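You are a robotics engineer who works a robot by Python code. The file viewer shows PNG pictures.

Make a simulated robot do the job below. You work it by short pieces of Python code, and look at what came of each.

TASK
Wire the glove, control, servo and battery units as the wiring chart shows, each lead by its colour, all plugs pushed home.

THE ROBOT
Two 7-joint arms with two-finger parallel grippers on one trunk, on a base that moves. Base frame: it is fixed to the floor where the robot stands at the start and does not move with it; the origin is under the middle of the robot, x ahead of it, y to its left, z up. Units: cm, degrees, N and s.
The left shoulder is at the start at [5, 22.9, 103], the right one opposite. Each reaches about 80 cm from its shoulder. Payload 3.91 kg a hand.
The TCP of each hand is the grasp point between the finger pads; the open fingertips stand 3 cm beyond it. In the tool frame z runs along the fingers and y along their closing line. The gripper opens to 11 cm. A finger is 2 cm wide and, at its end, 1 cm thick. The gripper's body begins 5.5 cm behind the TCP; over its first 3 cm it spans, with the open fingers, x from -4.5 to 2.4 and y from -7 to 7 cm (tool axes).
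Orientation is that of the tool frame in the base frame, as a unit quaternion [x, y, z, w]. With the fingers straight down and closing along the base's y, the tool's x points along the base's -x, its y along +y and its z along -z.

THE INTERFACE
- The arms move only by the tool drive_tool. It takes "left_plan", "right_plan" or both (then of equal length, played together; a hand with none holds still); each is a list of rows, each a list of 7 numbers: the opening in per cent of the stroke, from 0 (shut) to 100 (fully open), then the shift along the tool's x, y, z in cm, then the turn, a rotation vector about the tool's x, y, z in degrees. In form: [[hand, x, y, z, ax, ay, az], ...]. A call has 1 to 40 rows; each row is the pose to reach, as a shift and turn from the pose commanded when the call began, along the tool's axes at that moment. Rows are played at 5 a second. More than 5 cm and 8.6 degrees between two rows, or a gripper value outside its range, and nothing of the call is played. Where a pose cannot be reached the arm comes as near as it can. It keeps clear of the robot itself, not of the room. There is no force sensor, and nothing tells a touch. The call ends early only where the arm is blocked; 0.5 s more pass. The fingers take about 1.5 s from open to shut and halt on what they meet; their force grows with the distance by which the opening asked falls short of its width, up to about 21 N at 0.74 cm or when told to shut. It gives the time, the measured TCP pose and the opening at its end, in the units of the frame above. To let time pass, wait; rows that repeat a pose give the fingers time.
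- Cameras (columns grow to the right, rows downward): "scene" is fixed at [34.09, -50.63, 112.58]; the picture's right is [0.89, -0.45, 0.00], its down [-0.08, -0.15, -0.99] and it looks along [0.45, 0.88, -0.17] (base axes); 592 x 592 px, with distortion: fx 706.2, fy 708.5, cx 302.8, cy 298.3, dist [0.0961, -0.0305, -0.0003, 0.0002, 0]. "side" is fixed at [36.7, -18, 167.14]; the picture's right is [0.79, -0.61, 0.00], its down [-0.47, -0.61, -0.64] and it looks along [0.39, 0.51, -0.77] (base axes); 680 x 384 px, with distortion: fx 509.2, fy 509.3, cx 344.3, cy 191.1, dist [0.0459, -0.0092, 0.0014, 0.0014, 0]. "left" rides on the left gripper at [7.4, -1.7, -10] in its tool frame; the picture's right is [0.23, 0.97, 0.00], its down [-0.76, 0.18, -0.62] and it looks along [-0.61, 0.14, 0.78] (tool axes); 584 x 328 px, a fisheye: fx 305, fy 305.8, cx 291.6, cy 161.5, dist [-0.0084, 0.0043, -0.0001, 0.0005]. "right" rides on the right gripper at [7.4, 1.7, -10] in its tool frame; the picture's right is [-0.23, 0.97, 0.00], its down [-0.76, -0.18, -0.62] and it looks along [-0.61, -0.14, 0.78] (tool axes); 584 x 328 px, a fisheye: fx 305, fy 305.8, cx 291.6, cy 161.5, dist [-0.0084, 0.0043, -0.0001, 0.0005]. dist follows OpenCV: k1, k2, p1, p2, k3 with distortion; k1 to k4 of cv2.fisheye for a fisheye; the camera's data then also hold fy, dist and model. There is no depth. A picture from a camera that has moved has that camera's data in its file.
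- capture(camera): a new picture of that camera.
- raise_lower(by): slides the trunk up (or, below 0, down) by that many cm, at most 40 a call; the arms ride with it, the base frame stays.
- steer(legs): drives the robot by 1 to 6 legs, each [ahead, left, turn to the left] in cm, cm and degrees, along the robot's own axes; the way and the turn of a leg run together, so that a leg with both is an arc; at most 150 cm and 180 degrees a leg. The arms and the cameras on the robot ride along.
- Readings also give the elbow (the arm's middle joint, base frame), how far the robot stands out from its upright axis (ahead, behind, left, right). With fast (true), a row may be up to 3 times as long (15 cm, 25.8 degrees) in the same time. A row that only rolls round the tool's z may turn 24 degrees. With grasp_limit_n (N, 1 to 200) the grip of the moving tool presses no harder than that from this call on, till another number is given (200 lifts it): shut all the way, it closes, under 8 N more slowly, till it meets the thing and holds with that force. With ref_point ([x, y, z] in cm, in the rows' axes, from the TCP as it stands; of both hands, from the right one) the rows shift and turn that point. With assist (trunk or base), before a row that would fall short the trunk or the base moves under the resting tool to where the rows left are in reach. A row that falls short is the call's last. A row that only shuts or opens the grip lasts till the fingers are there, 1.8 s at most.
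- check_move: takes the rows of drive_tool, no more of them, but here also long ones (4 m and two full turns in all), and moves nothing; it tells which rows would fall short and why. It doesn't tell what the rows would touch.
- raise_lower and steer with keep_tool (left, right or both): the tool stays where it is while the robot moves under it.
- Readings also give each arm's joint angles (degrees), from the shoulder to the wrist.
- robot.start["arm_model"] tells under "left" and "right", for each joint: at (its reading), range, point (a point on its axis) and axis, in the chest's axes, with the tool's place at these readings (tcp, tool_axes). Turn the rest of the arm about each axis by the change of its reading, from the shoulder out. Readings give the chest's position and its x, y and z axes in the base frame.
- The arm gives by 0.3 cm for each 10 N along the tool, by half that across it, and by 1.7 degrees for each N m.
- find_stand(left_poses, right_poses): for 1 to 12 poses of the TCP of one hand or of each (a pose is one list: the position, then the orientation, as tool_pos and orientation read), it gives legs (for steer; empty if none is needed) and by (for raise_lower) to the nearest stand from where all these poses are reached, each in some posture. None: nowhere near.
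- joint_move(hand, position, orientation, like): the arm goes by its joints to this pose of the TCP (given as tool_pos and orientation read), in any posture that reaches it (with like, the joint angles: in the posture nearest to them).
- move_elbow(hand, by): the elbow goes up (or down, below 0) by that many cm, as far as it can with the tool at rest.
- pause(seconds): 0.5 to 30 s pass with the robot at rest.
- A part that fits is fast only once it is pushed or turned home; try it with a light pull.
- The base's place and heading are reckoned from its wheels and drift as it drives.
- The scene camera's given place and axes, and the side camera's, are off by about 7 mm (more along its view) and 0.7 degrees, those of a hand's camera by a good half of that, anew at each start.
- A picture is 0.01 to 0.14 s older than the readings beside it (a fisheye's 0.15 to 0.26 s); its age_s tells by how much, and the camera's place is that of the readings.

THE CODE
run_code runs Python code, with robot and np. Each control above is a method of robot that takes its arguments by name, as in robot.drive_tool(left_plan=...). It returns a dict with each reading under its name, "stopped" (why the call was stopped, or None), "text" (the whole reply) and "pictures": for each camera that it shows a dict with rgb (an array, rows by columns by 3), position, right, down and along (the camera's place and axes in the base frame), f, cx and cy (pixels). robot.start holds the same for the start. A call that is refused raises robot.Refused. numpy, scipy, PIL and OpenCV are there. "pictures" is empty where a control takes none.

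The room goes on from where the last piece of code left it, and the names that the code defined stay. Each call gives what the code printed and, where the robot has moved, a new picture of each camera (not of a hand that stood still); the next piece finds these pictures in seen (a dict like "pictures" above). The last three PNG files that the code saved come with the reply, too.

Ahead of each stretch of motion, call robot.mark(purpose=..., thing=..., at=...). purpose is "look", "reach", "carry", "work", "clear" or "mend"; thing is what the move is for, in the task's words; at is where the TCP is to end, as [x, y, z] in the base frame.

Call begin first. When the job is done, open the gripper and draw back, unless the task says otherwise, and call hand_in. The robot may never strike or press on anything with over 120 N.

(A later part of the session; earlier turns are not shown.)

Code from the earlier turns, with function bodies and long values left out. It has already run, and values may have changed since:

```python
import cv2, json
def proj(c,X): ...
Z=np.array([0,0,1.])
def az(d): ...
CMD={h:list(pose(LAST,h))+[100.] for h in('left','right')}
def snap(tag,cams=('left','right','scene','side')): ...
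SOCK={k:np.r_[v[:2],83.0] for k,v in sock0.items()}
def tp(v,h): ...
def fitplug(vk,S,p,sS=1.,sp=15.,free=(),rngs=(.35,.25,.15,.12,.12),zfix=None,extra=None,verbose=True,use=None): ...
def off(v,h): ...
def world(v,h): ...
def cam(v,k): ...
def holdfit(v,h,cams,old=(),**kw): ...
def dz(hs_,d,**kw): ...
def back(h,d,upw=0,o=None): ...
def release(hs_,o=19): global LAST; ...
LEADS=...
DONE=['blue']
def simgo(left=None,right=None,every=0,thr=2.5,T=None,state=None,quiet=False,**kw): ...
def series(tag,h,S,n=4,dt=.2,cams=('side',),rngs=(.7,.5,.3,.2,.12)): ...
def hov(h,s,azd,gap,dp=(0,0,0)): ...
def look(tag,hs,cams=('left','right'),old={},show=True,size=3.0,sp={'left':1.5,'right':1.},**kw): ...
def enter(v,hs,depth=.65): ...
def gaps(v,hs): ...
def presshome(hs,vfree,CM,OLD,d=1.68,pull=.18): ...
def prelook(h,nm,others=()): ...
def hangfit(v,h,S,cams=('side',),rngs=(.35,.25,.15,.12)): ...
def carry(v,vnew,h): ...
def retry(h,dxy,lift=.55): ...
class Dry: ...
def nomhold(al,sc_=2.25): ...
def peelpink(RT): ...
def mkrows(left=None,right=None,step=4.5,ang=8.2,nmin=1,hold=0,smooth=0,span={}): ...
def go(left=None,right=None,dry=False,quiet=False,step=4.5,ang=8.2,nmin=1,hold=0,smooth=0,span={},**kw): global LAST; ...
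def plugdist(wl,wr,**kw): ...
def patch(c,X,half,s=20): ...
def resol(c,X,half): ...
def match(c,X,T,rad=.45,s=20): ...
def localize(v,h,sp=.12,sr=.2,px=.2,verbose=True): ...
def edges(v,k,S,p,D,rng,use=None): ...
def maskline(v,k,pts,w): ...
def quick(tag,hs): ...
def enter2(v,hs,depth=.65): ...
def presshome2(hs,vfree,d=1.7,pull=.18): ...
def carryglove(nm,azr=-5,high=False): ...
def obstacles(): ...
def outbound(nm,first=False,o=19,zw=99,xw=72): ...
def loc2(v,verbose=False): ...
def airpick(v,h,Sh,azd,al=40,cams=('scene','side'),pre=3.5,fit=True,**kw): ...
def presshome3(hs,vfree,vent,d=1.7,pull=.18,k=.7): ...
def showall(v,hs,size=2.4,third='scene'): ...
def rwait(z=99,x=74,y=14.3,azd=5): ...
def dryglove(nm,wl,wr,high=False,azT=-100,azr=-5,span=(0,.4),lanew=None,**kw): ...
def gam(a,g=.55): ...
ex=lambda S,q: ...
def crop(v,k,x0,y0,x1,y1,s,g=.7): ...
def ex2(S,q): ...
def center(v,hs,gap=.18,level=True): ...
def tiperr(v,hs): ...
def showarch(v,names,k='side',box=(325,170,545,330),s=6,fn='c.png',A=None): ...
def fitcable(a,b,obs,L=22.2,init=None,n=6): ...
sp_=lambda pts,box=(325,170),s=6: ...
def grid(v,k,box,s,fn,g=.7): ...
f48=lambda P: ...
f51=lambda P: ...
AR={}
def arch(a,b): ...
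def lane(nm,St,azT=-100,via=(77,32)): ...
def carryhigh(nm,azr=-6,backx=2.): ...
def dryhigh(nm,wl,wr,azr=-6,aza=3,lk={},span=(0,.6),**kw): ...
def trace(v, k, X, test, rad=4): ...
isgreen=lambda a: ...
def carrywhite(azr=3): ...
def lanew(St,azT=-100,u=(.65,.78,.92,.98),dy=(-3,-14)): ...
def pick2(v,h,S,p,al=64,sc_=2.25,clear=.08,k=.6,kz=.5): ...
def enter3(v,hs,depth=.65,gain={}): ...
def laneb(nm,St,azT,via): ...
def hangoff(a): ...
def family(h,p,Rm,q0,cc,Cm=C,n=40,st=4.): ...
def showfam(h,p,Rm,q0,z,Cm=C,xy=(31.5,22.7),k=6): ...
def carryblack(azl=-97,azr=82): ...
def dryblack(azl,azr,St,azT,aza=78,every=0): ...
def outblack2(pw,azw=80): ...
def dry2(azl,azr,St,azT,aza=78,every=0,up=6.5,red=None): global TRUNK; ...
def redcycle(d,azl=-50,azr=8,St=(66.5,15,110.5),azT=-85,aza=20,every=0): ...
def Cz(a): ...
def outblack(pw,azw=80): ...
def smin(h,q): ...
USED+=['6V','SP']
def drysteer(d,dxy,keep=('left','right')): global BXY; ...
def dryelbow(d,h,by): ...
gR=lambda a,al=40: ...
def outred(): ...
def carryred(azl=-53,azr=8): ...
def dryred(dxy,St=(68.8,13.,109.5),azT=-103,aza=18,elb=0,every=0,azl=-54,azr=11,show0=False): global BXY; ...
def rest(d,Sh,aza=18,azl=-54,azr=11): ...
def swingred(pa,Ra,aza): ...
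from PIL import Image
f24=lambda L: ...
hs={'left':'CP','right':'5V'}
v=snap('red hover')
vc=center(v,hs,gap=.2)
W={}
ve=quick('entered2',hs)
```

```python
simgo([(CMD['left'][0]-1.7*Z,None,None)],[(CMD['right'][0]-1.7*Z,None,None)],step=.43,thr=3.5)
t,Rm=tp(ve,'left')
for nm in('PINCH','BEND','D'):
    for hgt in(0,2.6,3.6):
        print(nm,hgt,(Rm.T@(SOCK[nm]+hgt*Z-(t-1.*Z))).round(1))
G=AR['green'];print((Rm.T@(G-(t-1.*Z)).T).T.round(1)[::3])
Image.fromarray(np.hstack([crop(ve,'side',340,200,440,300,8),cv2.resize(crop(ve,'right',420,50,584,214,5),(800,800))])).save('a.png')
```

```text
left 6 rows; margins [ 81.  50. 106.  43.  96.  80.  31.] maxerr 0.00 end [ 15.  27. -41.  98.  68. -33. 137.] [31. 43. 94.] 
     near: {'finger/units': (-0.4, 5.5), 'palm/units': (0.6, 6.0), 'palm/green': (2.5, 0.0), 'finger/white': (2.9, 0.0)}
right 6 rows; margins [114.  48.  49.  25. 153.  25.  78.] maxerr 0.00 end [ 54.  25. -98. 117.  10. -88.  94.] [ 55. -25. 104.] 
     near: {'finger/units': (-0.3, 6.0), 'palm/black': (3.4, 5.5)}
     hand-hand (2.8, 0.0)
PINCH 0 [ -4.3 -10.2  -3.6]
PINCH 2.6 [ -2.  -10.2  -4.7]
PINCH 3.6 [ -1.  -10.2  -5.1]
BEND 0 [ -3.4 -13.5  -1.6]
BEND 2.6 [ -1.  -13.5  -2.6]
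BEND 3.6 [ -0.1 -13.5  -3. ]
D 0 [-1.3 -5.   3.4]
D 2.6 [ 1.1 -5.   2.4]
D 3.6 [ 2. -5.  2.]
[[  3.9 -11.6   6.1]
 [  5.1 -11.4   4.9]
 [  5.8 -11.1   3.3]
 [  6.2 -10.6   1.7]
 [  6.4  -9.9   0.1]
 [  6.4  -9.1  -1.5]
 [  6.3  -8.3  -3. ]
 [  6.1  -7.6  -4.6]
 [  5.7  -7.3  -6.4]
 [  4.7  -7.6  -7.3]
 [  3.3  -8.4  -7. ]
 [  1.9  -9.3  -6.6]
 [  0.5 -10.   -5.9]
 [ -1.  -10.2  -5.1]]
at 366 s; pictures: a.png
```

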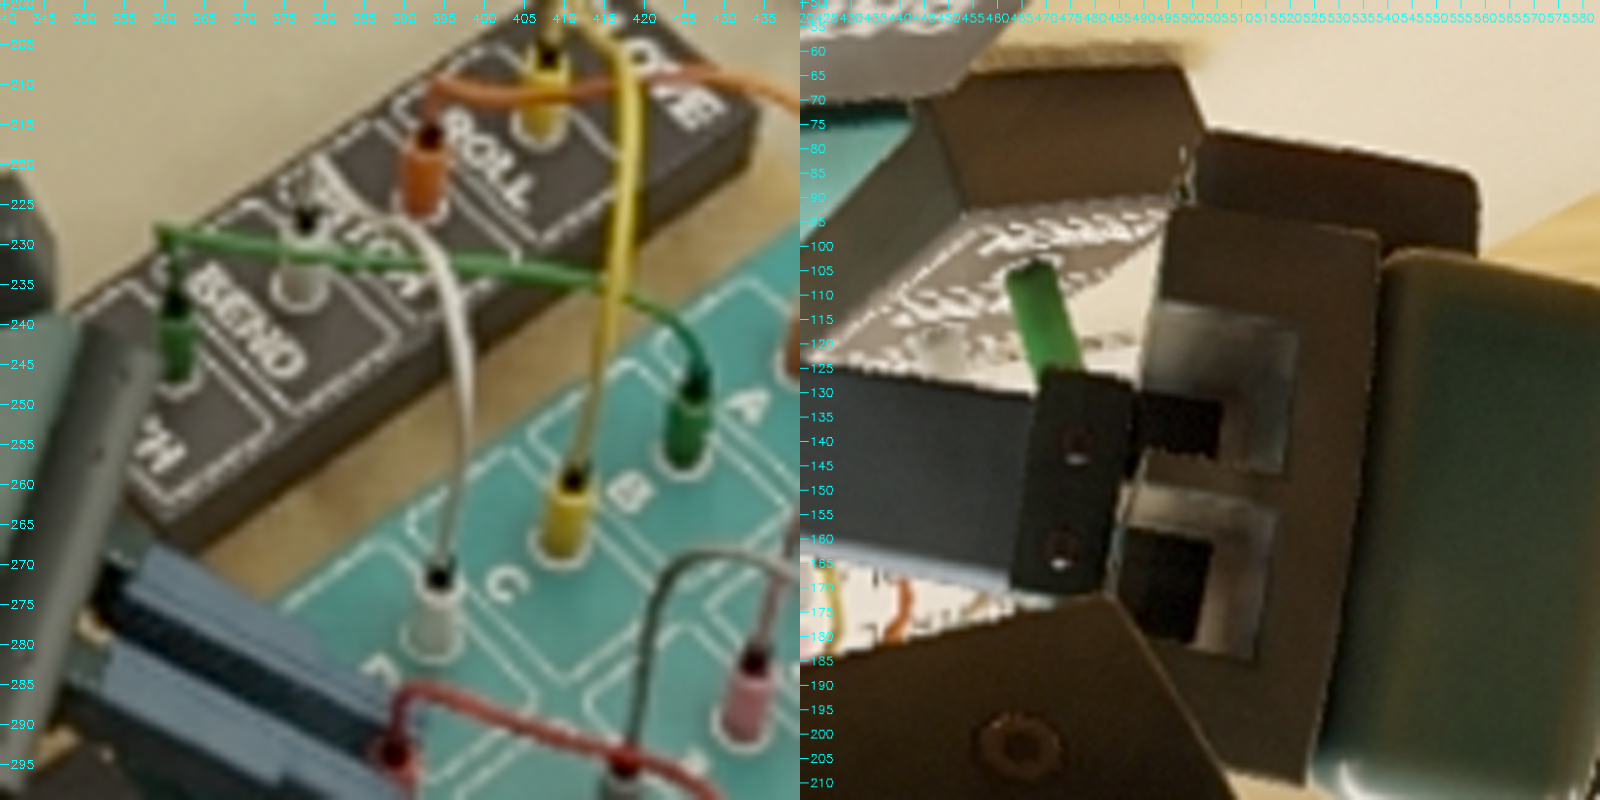

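```python
robot.mark(purpose='work',thing='press the red lead plugs home and pull lightly',at=[round(float(x),1) for x in CMD['left'][0]-1.*Z])
vh=presshome3(hs,vc,ve)
```

```text
home left CP tip-sock [ 0.02 -0.04 -1.33] act-cmd [-0.1   0.02  1.08]
home right 5V tip-sock [-0.1   0.04 -1.4 ] act-cmd [ 0.1  -0.23  0.84]
gaps {'left': np.float64(0.0703497381037721), 'right': np.float64(-0.004272523607838252)} lag {'left': np.float64(0.9406045053086274), 'right': np.float64(0.9247521793212599)}
NOT HOME
at 367 s; pictures: scene, right, left, side, a.png, b.png
```

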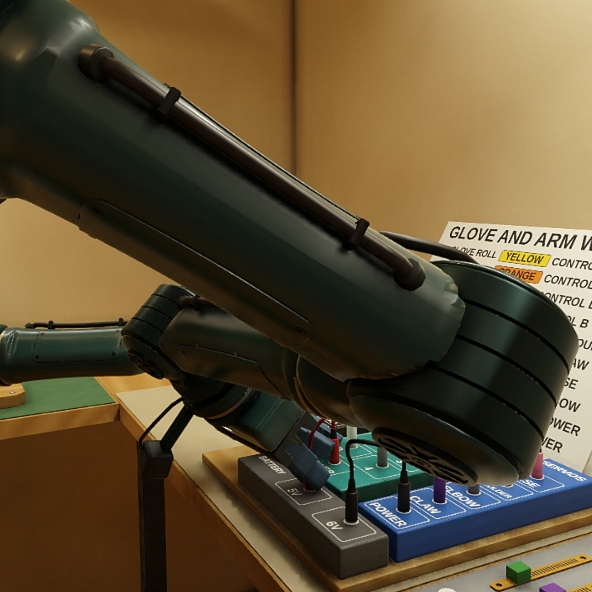

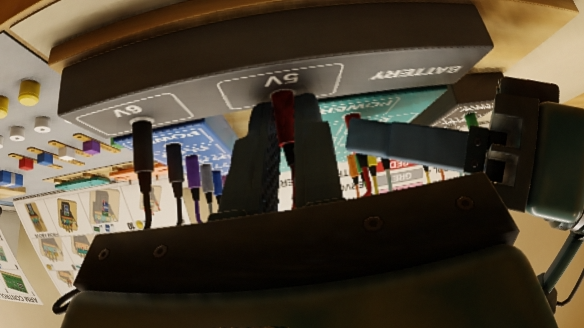

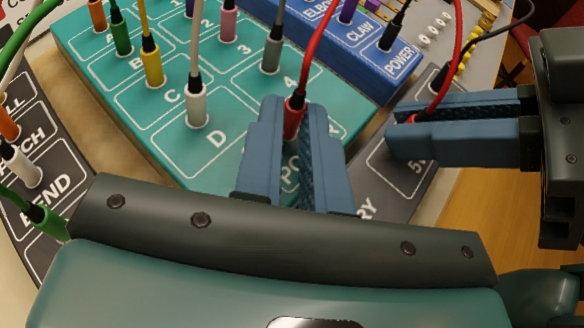

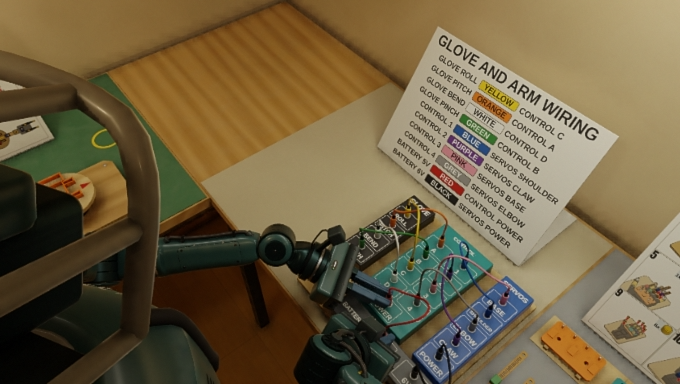

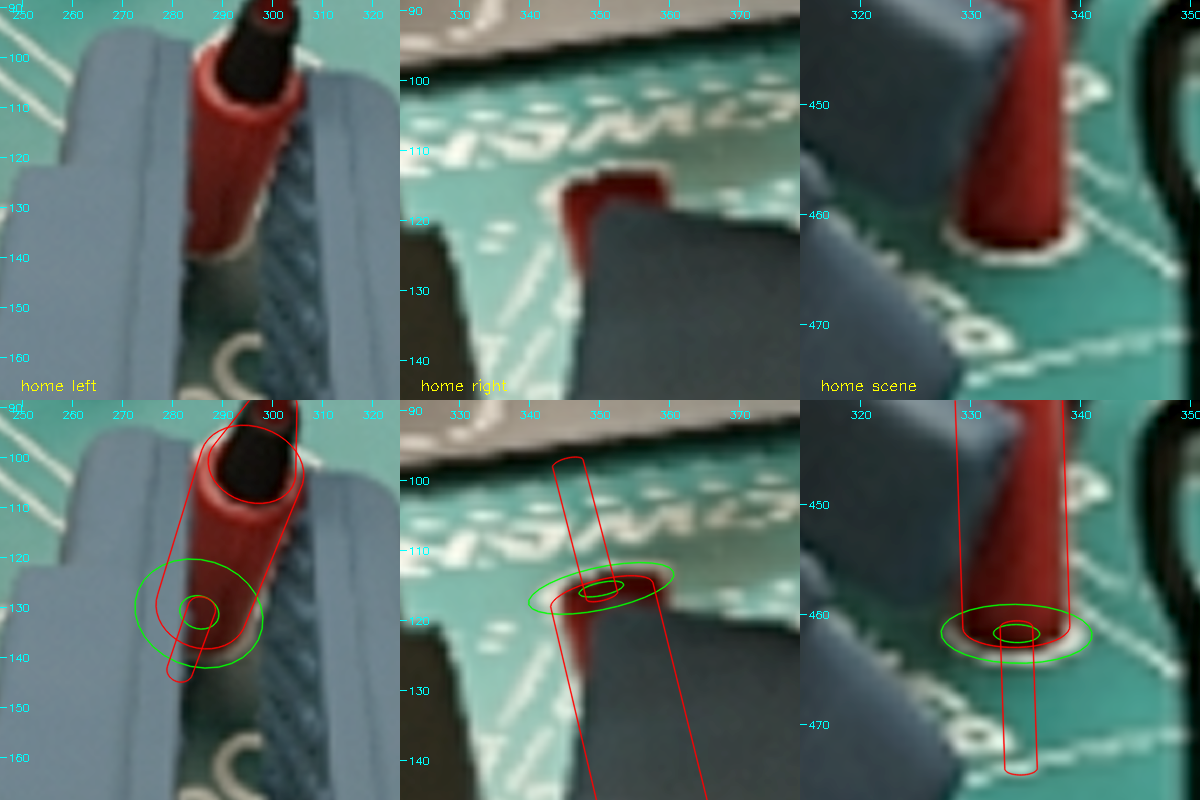

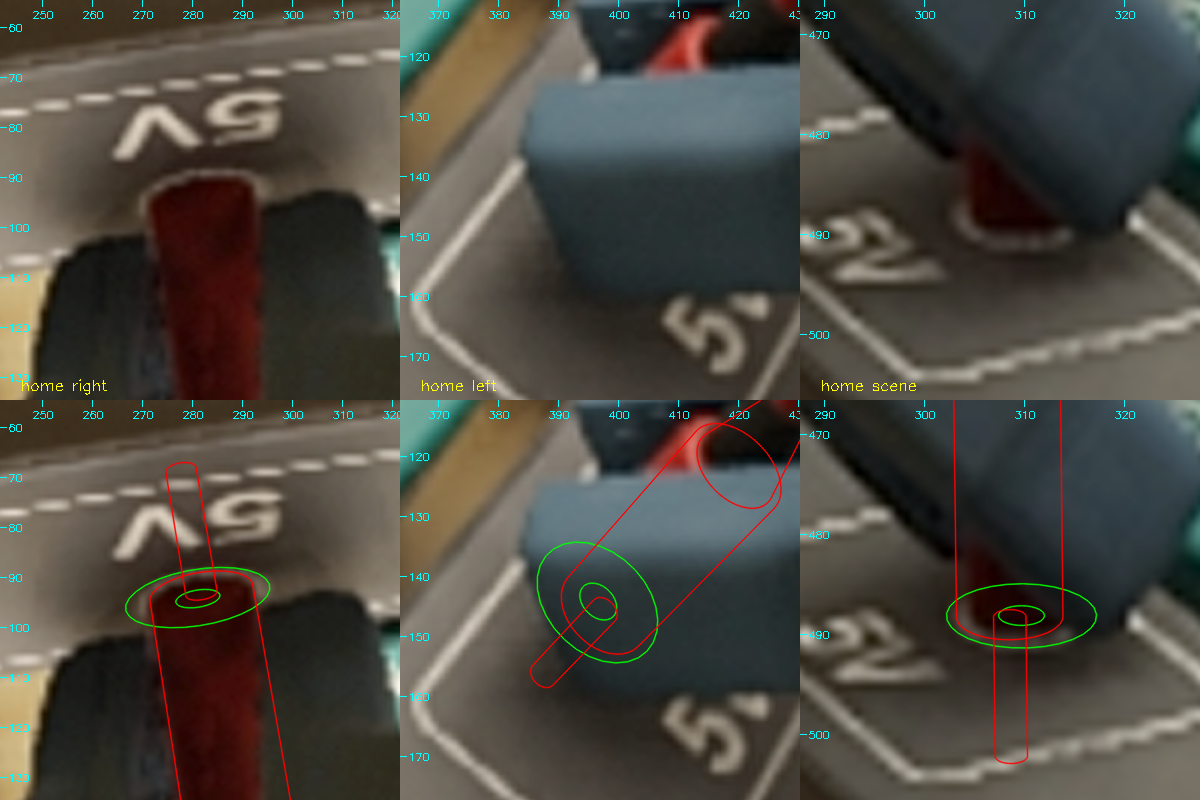

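```python
S,p=world(vh,'left')
S1,p1,_=fitplug([(vh,'right'),(vh,'scene')],S,p,sS=.2,sp=2,rngs=(.12,.1,.1));print('direct gap',S1[2]-SOCK['CP'][2])
if S1[2]-SOCK['CP'][2]<.05:
    lag={h:off(vh,h)[0][2]-off(vc,h)[0][2] for h in hs}
    dz(hs,{h:lag[h]+.18 for h in hs},step=.4,nmin=3,quiet=True)
    vp=quick('pull',hs);showall(vp,hs,2);print('after pull',gaps(vp,hs),'lag',{h:off(vp,h)[0][2]-off(vc,h)[0][2] for h in hs})
```

```text
S [68.94 11.39 83.95] p [0.003, -0.031, -1.0] sd [0.03 0.02 0.01 0.6  0.87] n [24, 36] med 0.17 {}
direct gap -0.0018945750047834053
pull left CP tip-sock [ 0.02 -0.04 -1.33] act-cmd [-0.05 -0.01  0.  ]
pull right 5V tip-sock [-0.06  0.01 -1.42] act-cmd [ 0.21 -0.25 -0.26]
after pull {'left': np.float64(0.07137946068515078), 'right': np.float64(-0.02219487784682883)} lag {'left': np.float64(-0.1341567256915539), 'right': np.float64(-0.17574471217504595)}
at 368 s; pictures: scene, side, a.png, b.png
```

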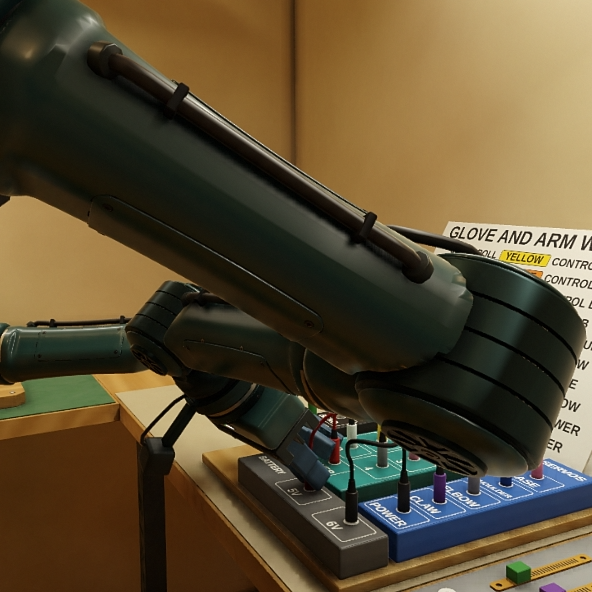

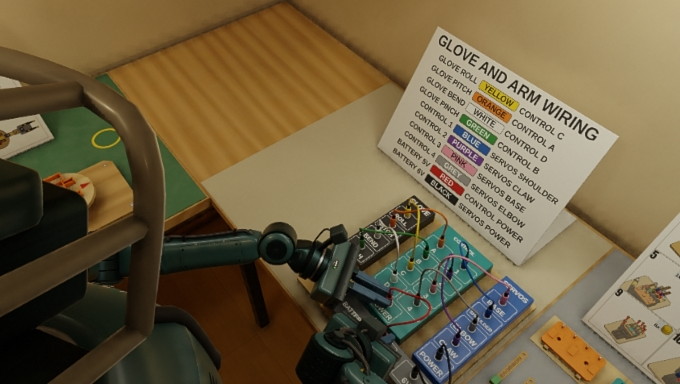

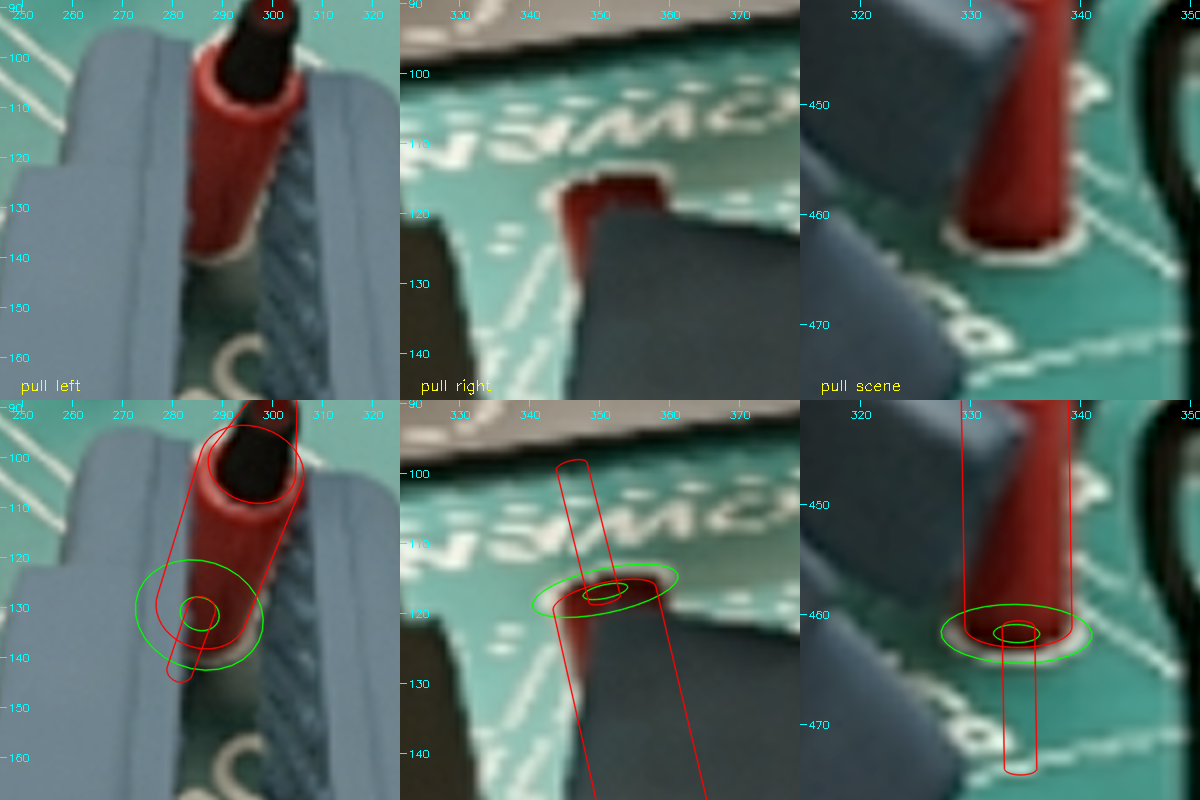

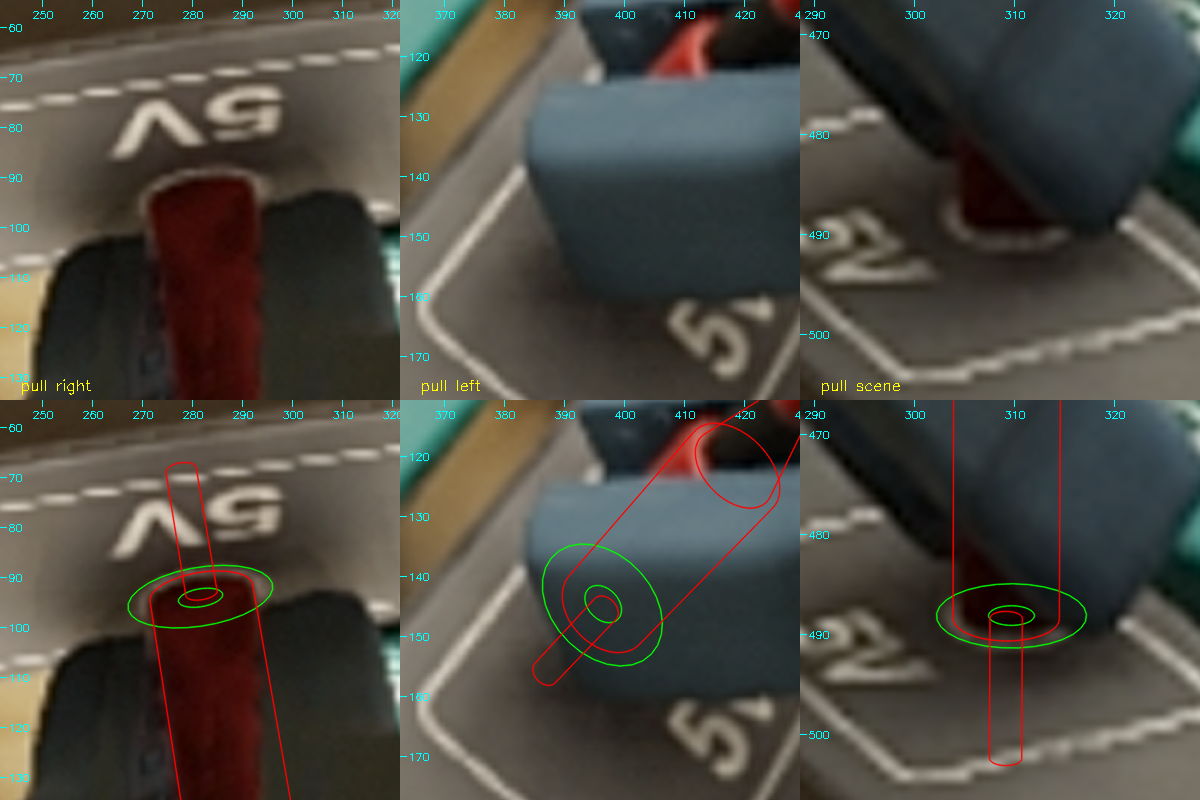

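```python
DONE.append('red') if isinstance(DONE,list) else DONE.add('red')
print(DONE,USED)
obs=[(cam(vp,'side'),[(390,289),(391,286),(398,287.5),(410,291),(420,295),(428,300)]),]
Image.fromarray(np.hstack([crop(vp,'side',360,265,460,345,9),cv2.resize(crop(vp,'scene',285,395,365,475,9),(720,720))])).save('a.png')
pl,Rl,_=CMD['left'];pr,Rr,_=CMD['right']
WL=[back('left',3.5,.4,16.5),back('left',9,2.5,40),(pl-16*Rl[:,2]+7*Z,Rl,100)]
WR=[(pr-3*az(11)+1.0*Z,Rr,16.5),(pr-6*az(11)+6*Z,Rr,40),(pr-9*az(11)+np.array([0,-3,15]),Rr,100)]
with Dry() as d:
    for h in hs: CMD[h][2]=16.5
    d.go(WL,WR,step=3.)
print({h:CMD[h][2] for h in CMD})
```

```text
['blue', 'purple', 'grey', 'pink', 'orange', 'green', 'yellow', 'white', 'black', 'red'] ['1', 'SHOULDER', '2', 'CLAW', '4', 'ELBOW', '3', 'BASE', 'PITCH', 'A', 'B', 'PINCH', 'ROLL', 'C', 'BEND', 'D', '6V', 'SP']
left 9 rows; margins [ 67.  50. 107.  14.  78.  77.  24.] maxerr 0.00 end [  1.  59. -18. 130.  86. -37. 148.] [ 23.  55. 105.] 
     near: {'finger/units': (0.6, 0.0), 'palm/units': (1.1, 0.0), 'finger/red': (0.4, 0.0)}
right 9 rows; margins [ 93.  42.  49.   1. 122.  -1.  61.] maxerr 2.53 end [  77.   19.  -93.  143.   42. -116.  111.] [ 60. -21. 114.] 
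     near: {'finger/units': (0.5, 0.0), 'finger/red': (0.1, 0.0)}
     hand-hand (2.8, 0.0)
{'left': 0.0, 'right': 0.0}
at 368 s; pictures: a.png
```

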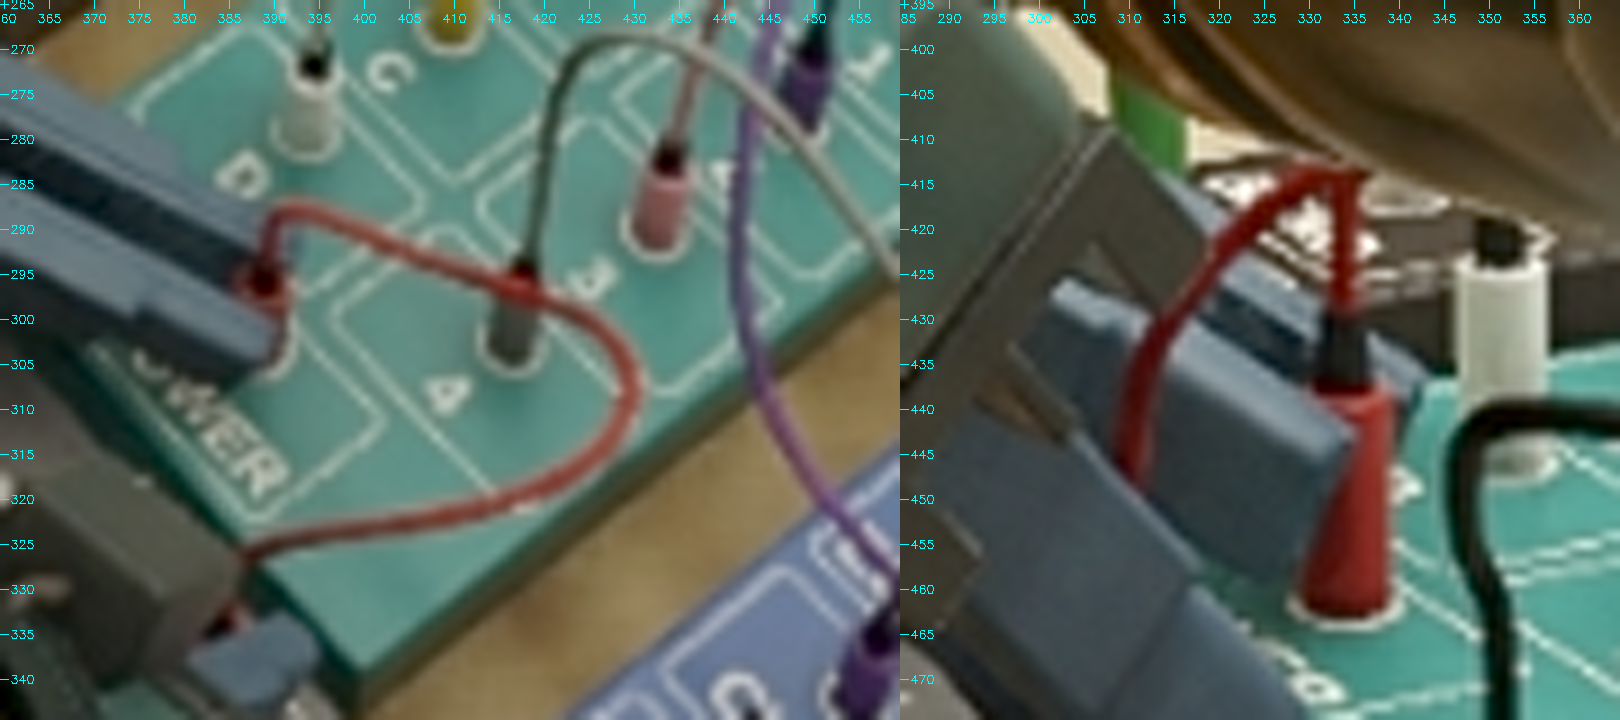

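```python
for name,tail in {
 'A':[(np.array([56.5,3.5,93.5]),gR(18),35),(np.array([56,-3,101]),gR(36),70),(np.array([55,-12,105]),gR(52),100)],
 'B':[(np.array([56.5,3.5,93.5]),gR(20),35),(np.array([55.5,-3,100]),gR(42),70),(np.array([54,-14,103]),gR(62),100)],
 'C':[(np.array([57,4,94.5]),gR(18),35),(np.array([57,-2,102]),gR(36,45),70),(np.array([56,-14,106]),gR(55,50),100)],
}.items():
    WR=[(pr-3*az(11)+1.0*Z,Rr,16.5)]+tail
    WL=[back('left',3.5,.4,16.5),back('left',9,2.5,40),(pl-15*Rl[:,2]+6*Z,Rl,100)]
    print(name)
    with Dry() as d:
        for h in hs: CMD[h][2]=16.5
        d.go(WL,WR,step=3.,thr=4)
```

```text
A
left 12 rows; margins [ 68.  50. 107.  16.  81.  78.  25.] maxerr 0.00 end [  2.  57. -21. 128.  83. -37. 147.] [ 24.  54. 103.] 
     near: {'finger/units': (0.6, 0.0), 'palm/units': (1.1, 0.0), 'finger/grey': (3.9, 0.0), 'palm/green': (2.7, 1.5), 'finger/white': (2.5, 0.0), 'finger/red': (0.4, 0.5)}
right 12 rows; margins [98. 48. 49. -0. 72. 18. 76.] maxerr 4.71 end [ 68.  95. -73. 144.  92. -48.   1.] [ 34. -47. 122.] 
     near: {'finger/units': (0.5, 0.0), 'palm/black': (3.8, 0.0), 'finger/red': (0.1, 0.5), 'palm/red': (2.7, 0.0), 'finger/black': (3.8, 5.5)}
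     hand-hand (2.8, 0.0)
B
left 14 rows; margins [ 68.  50. 107.  16.  81.  78.  25.] maxerr 0.00 end [  2.  57. -21. 128.  83. -37. 147.] [ 24.  54. 103.] 
     near: {'finger/units': (0.6, 0.0), 'palm/units': (1.1, 0.0), 'finger/grey': (3.9, 0.0), 'palm/green': (2.7, 1.0), 'finger/white': (2.5, 0.0), 'finger/red': (0.4, 0.5)}
right 14 rows; margins [97. 45. 49. -1. 66. 19. 77.] maxerr 3.92 end [ 72. 102. -84. 145.  98. -42. -20.] [ 30. -48. 123.] 
     near: {'finger/units': (0.5, 0.0), 'palm/black': (3.8, 0.0), 'finger/red': (0.1, 0.5), 'palm/red': (2.7, 0.0), 'finger/black': (3.7, 6.5)}
     hand-hand (2.8, 0.0)
C
left 14 rows; margins [ 68.  50. 107.  16.  81.  78.  25.] maxerr 0.00 end [  2.  57. -21. 128.  83. -37. 147.] [ 24.  54. 103.] 
     near: {'finger/units': (0.6, 0.0), 'palm/units': (1.1, 0.0), 'finger/grey': (3.9, 0.0), 'palm/green': (2.7, 1.0), 'finger/white': (2.5, 0.0), 'finger/red': (0.4, 0.5)}
right 14 rows; margins [100.  41.  49.   0.  57.  17.  76.] maxerr 4.85 end [ 65. 106. -77. 144. 107. -31. -24.] [ 29. -48. 124.] 
     near: {'finger/units': (0.5, 0.0), 'palm/black': (3.8, 0.0), 'finger/red': (0.1, 0.5), 'palm/red': (2.7, 0.0)}
     hand-hand (2.8, 0.0)
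at 368 s; pictures: none, as the robot has not moved
```

```python
for name,tail in {
 'A':[(np.array([59.8,5.2,93]),gR(15),25),(np.array([61.5,3,100]),gR(26),45),(np.array([64,-5,104]),gR(46),75),(np.array([66,-17,107]),gR(64),100)],
 'B':[(np.array([59.8,5.2,93]),gR(15),25),(np.array([62,2.5,100.5]),gR(26),45),(np.array([65.5,-6,105]),gR(46),75),(np.array([68,-18,108]),gR(60),100)],
}.items():
    WR=[(pr-2.6*az(11)+1.2*Z,Rr,16.5)]+tail
    WL=[back('left',3.5,.4,16.5),back('left',9,2.5,40),(pl-15*Rl[:,2]+6*Z,Rl,100)]
    print(name)
    with Dry() as d:
        for h in hs: CMD[h][2]=16.5
        d.go(WL,WR,step=3.,thr=5,span={'left':(0,.7)})
print(pr,pl-15*Rl[:,2]+6*Z)
```

```text
A
left 16 rows; margins [ 68.  50. 107.  16.  81.  78.  25.] maxerr 0.00 end [  2.  57. -21. 128.  83. -37. 147.] [ 24.  54. 103.] 
     near: {'finger/units': (0.6, 0.0), 'palm/units': (1.1, 0.0), 'finger/grey': (3.9, 0.0), 'palm/green': (2.7, 1.5), 'cam/green': (5.0, 0.0), 'finger/white': (2.5, 0.0), 'finger/red': (0.4, 0.5), 'finger/green': (4.1, 7.0)}
right 16 rows; margins [91. 48. 49.  4. 57. 20. 77.] maxerr 0.00 end [ 79.  89. -77. 124. 107. -54. -26.] [ 37. -47. 121.] 
     near: {'finger/units': (0.5, 0.0), 'finger/black': (4.7, 4.0), 'palm/black': (3.8, 0.0), 'finger/red': (0.1, 0.5), 'palm/red': (2.7, 0.0)}
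     hand-hand (2.8, 0.0)
B
left 16 rows; margins [ 68.  50. 107.  16.  81.  78.  25.] maxerr 0.00 end [  2.  57. -21. 128.  83. -37. 147.] [ 24.  54. 103.] 
     near: {'finger/units': (0.6, 0.0), 'palm/units': (1.1, 0.0), 'finger/grey': (3.9, 0.0), 'palm/green': (2.7, 1.5), 'cam/green': (5.0, 0.0), 'finger/white': (2.5, 0.0), 'finger/red': (0.4, 0.5), 'finger/green': (4.1, 7.0)}
right 16 rows; margins [91. 48. 49.  5. 58. 20. 77.] maxerr 0.00 end [ 79.  87. -75. 121. 106. -56. -23.] [ 38. -47. 121.] 
     near: {'finger/units': (0.5, 0.0), 'finger/black': (4.6, 4.0), 'palm/black': (3.8, 0.0), 'finger/red': (0.1, 0.5), 'palm/red': (2.7, 0.0)}
     hand-hand (2.8, 0.0)
[62.18  6.72 87.39] [59.27 24.65 98.75]
at 368 s; pictures: none, as the robot has not moved
```

```python
WR=[(pr-2.6*az(11)+1.2*Z,Rr,16.5),(np.array([60,5.2,93]),gR(15),25),(np.array([62.3,2.5,100.5]),gR(26),45),(np.array([65.5,-6,105]),gR(46),75),(np.array([68,-18,108]),gR(60),100)]
WL=[back('left',3.5,.4,16.5),back('left',9,2.5,35),(np.array([59,29,105.]),Rl,100)]
with Dry() as d:
    for h in hs: CMD[h][2]=16.5
    d.go(WL,WR,step=3.,thr=5,span={'left':(0,.8)})
go(WL,WR,step=3.,span={'left':(0,.8)},dry=True);
```

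```text
left 16 rows; margins [ 66.  50. 107.  14.  64.  75.  26.] maxerr 0.00 end [ -0.  67.  -7. 130. 100. -40. 145.] [ 23.  57. 108.] 
     near: {'finger/units': (0.6, 0.0), 'palm/units': (1.1, 0.0), 'finger/grey': (3.9, 0.0), 'palm/green': (2.7, 1.0), 'cam/green': (5.0, 0.0), 'finger/white': (2.5, 0.0), 'finger/red': (0.4, 0.0), 'finger/green': (4.4, 6.0)}
right 16 rows; margins [91. 48. 49.  5. 58. 20. 77.] maxerr 0.00 end [ 79.  87. -76. 121. 106. -56. -23.] [ 38. -47. 121.] 
     near: {'finger/units': (0.5, 0.0), 'finger/black': (4.6, 4.0), 'palm/black': (3.8, 0.0), 'finger/red': (0.1, 0.5), 'palm/red': (2.7, 0.0)}
     hand-hand (2.8, 0.0)
16 rows; every row is in reach
at 368 s; pictures: scene, side
```

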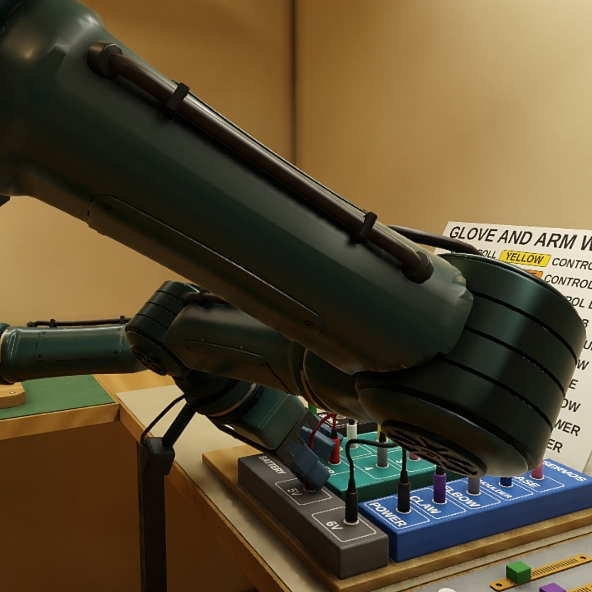

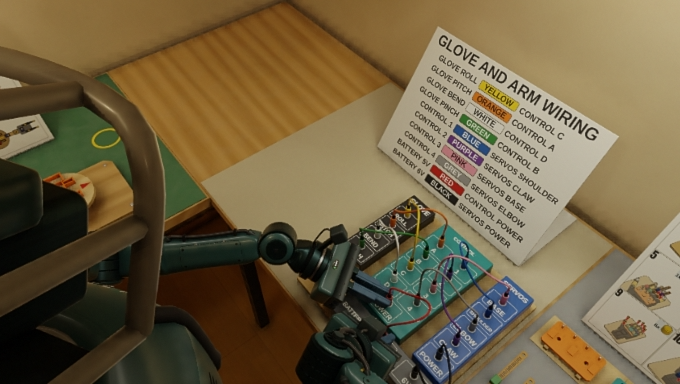

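```python
robot.mark(purpose='clear',thing='red lead; hands clear of the wired units',at=[68,-18,108])
release(['left','right'],16.5)
go(WL,WR,step=3.,span={'left':(0,.8)})
USED+=['CP','5V']
vf=snap('final')
Image.fromarray(crop(vf,'scene',230,310,592,570,5,g=.75)).save('a.png')
Image.fromarray(crop(vf,'side',320,20,640,384,4,g=.8)).save('b.png')
```

```text
left tcp [ 58.88  28.93 105.02] err [-0.12 -0.07  0.02] rot [-0.14  0.24 -0.1 ] open 10.95 q [  1  67  -8 130 100 -40 145] elb [ 22.  57. 108.]
right tcp [ 68.07 -18.31 107.83] err [ 0.07 -0.31 -0.17] rot [0.51 0.04 0.06] open 10.81 q [ 76  88 -72 120 107 -56 -24] elb [ 38. -47. 121.]
t 372.7 chest [22.36, 5.34, 120.85] stopped None
at 373 s; pictures: scene, right, left, side, a.png, b.png
```

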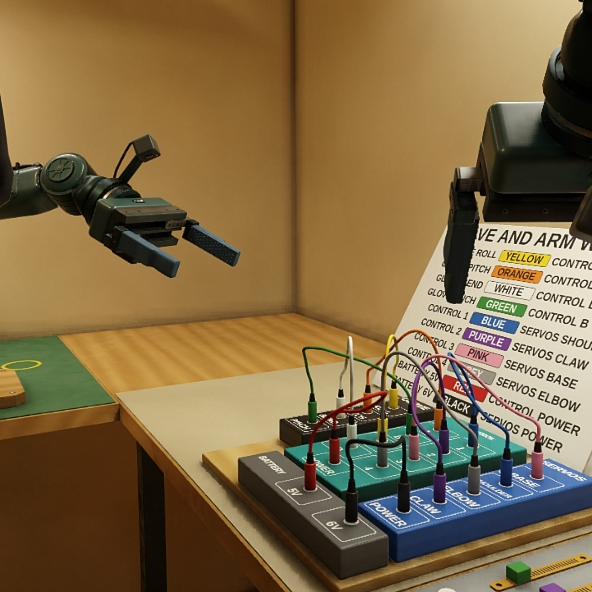

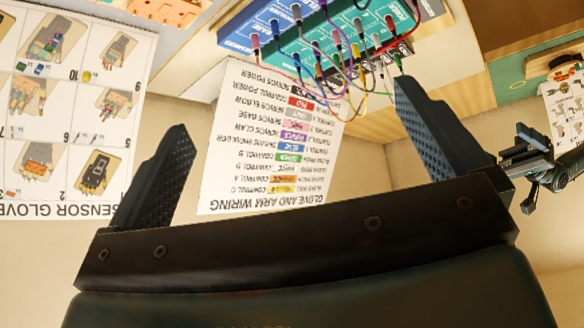

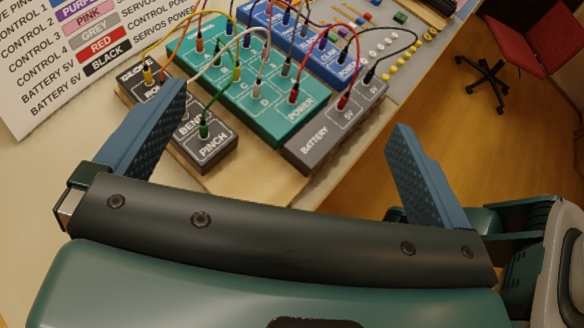

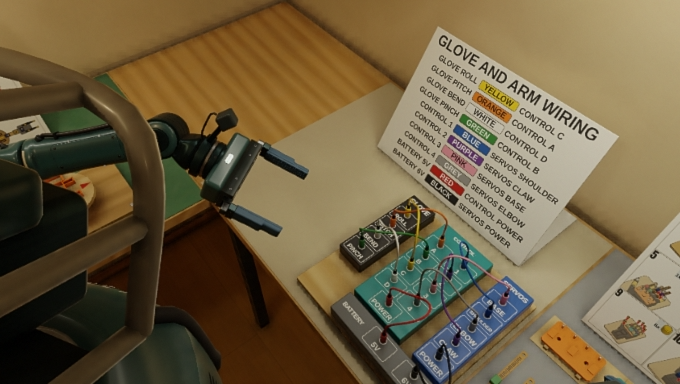

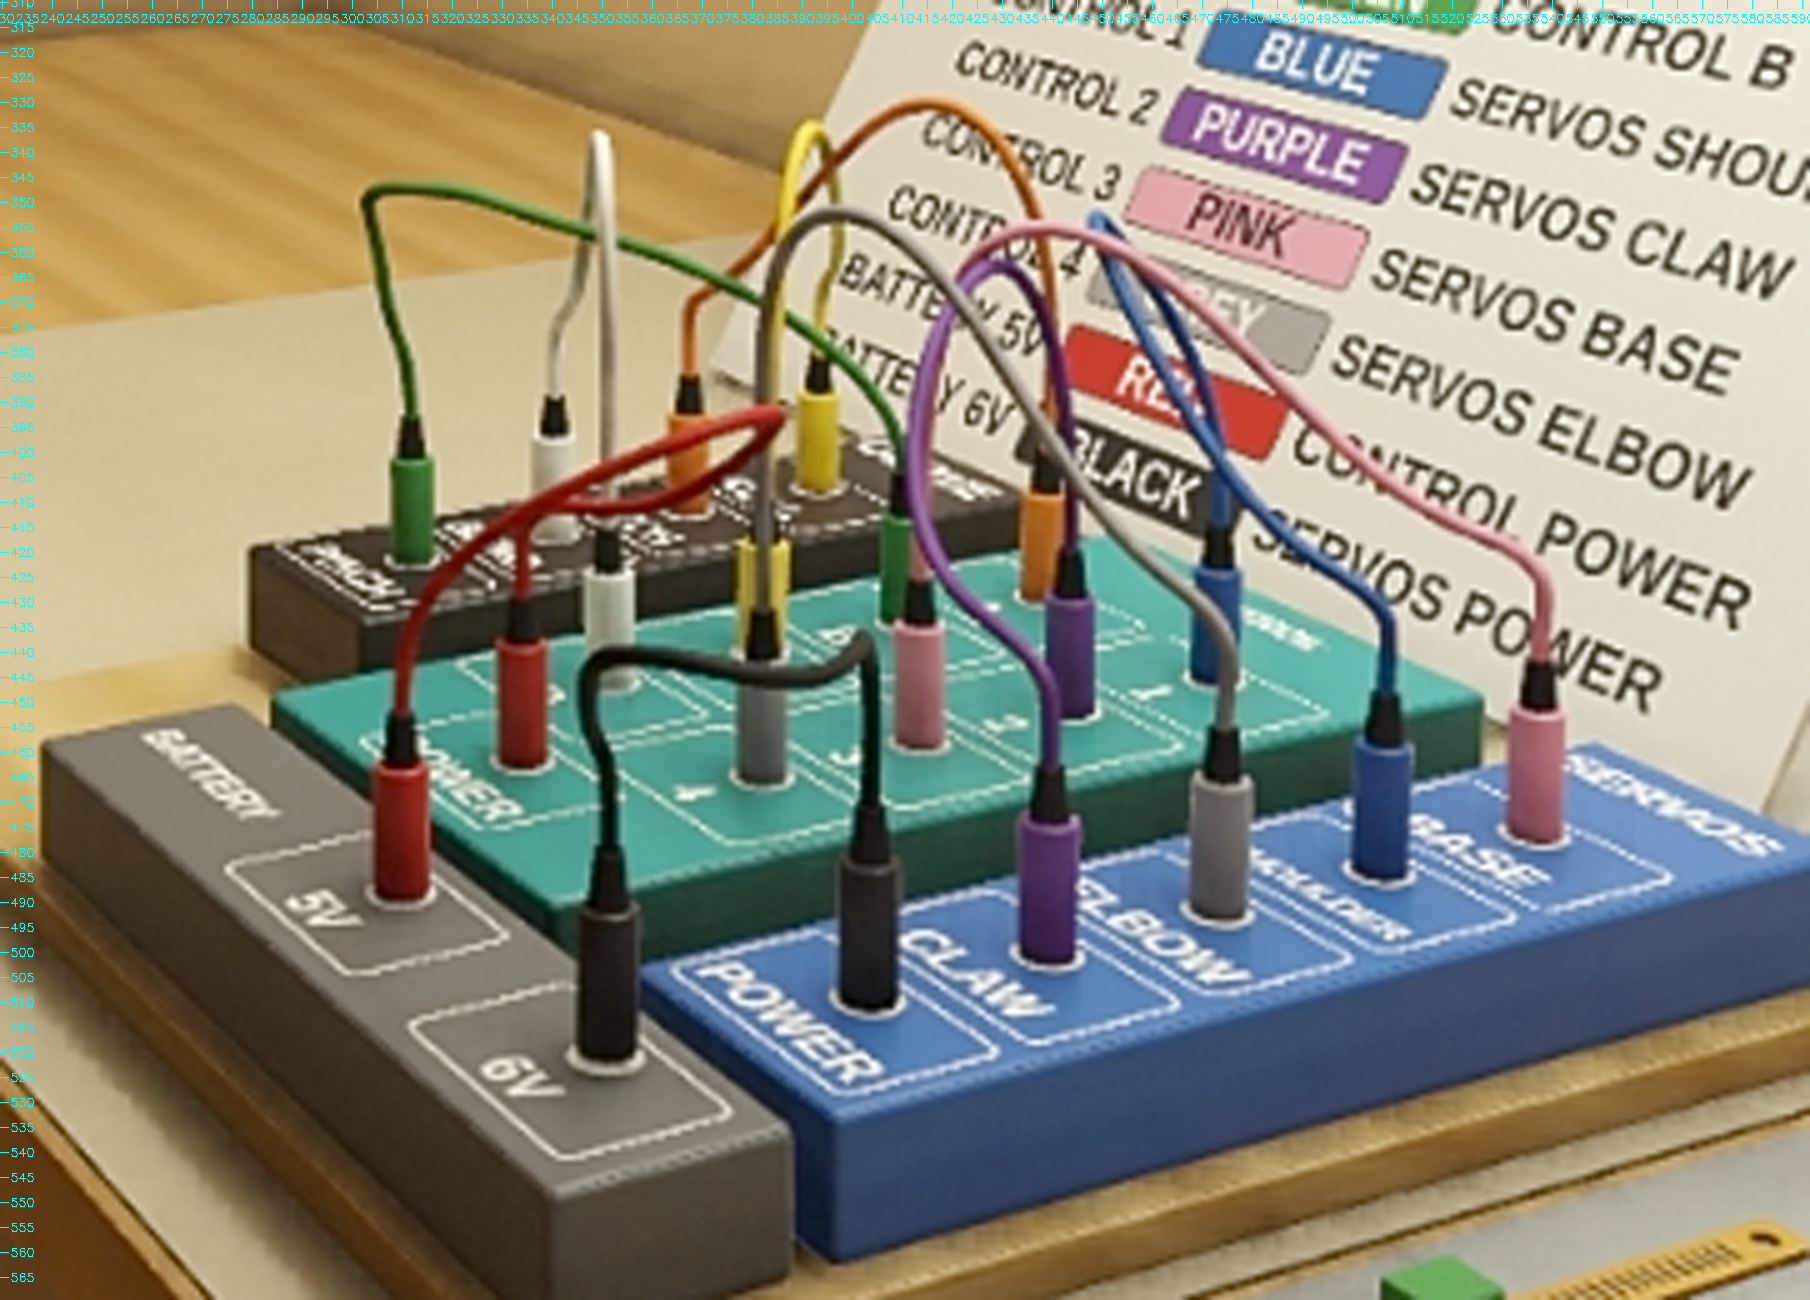

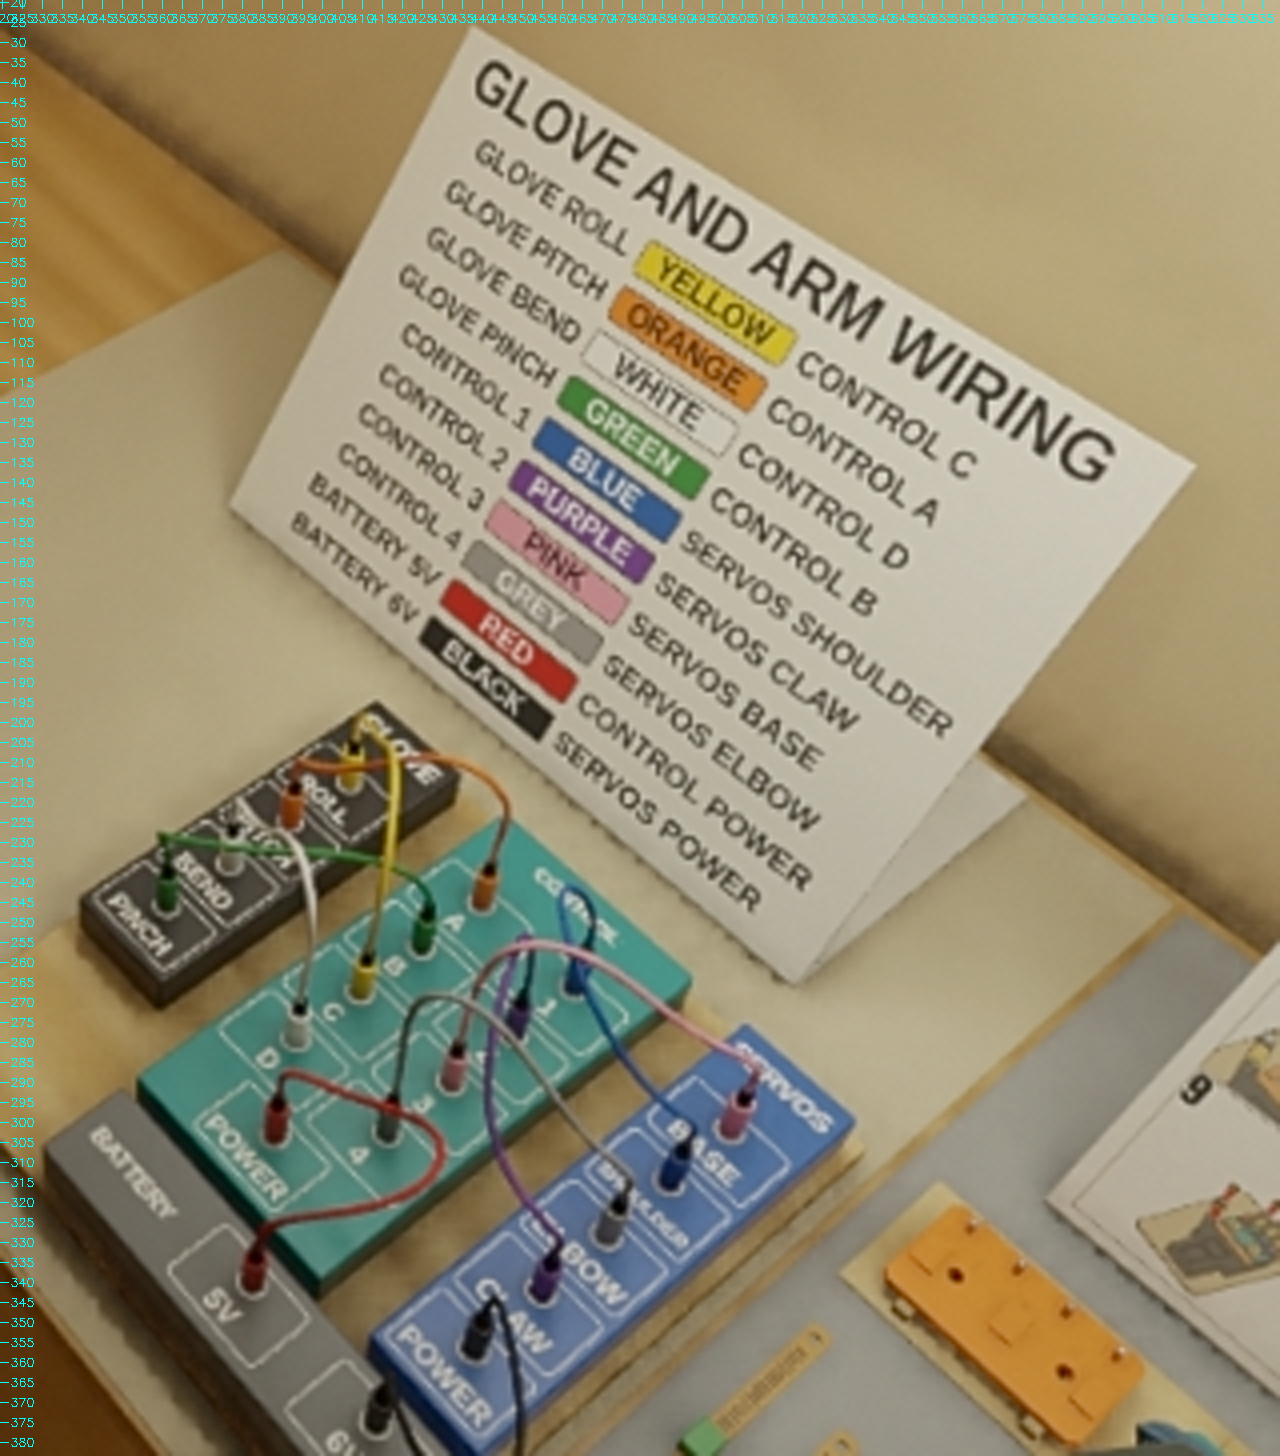

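```python
tiles=[]
c=cam(vf,'scene')
for n,(a,b) in LEADS.items():
    for s in(a,b):
        S=SOCK[s]
        S1,p1,_=fitplug([(vf,'scene')],S,-Z,sS=.3,sp=.3,rngs=(.2,.12,.1),verbose=False,extra=lambda S_,q,S=S:(S_[:2]-S[:2])/.02)
        u=proj(c,np.array([S+1.6*Z]))[0];x0,y0=int(u[0])-14,int(u[1])-24
        im=cv2.resize(gam(vf['scene']['rgb'][y0:y0+48,x0:x0+28]),None,fx=6,fy=6,interpolation=cv2.INTER_CUBIC)
        for hh in(0,2.62):
            ring=np.array([S+hh*Z+.51*az(t) for t in range(0,360,20)])
            for q in proj(c,ring):cv2.circle(im,(int((q[0]-x0+.5)*6),int((q[1]-y0+.5)*6)),1,(0,255,255),-1)
        cv2.putText(im,s,(3,14),0,.5,(255,255,255),2);cv2.putText(im,s,(3,14),0,.5,(0,0,0),1);tiles.append(im)
        print(n,s,'gap %.2f'%(S1[2]-S[2]),end='; ')
Image.fromarray(np.vstack([np.hstack(tiles[:10]),np.hstack(tiles[10:])])).save('a.png')
st=robot.start['pictures']
Image.fromarray(np.vstack([st['side']['rgb'],vf['side']['rgb']])).resize((1020,1152),Image.LANCZOS).save('b.png')
Image.fromarray(np.hstack([st['scene']['rgb'],vf['scene']['rgb']])).save('c.png')
```

```text
blue 1 gap 0.04; blue SHOULDER gap 0.02; purple 2 gap -0.01; purple CLAW gap 0.02; pink 3 gap 0.05; pink BASE gap 0.04; grey 4 gap 0.01; grey ELBOW gap 0.05; orange A gap 0.02; orange PITCH gap 0.03; green B gap 0.07; green PINCH gap 0.03; yellow C gap 0.01; yellow ROLL gap 0.06; white D gap 0.02; white BEND gap -0.06; black SP gap 0.02; black 6V gap 0.00; red CP gap 0.03; red 5V gap 0.02;
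at 373 s; pictures: a.png, b.png, c.png
```

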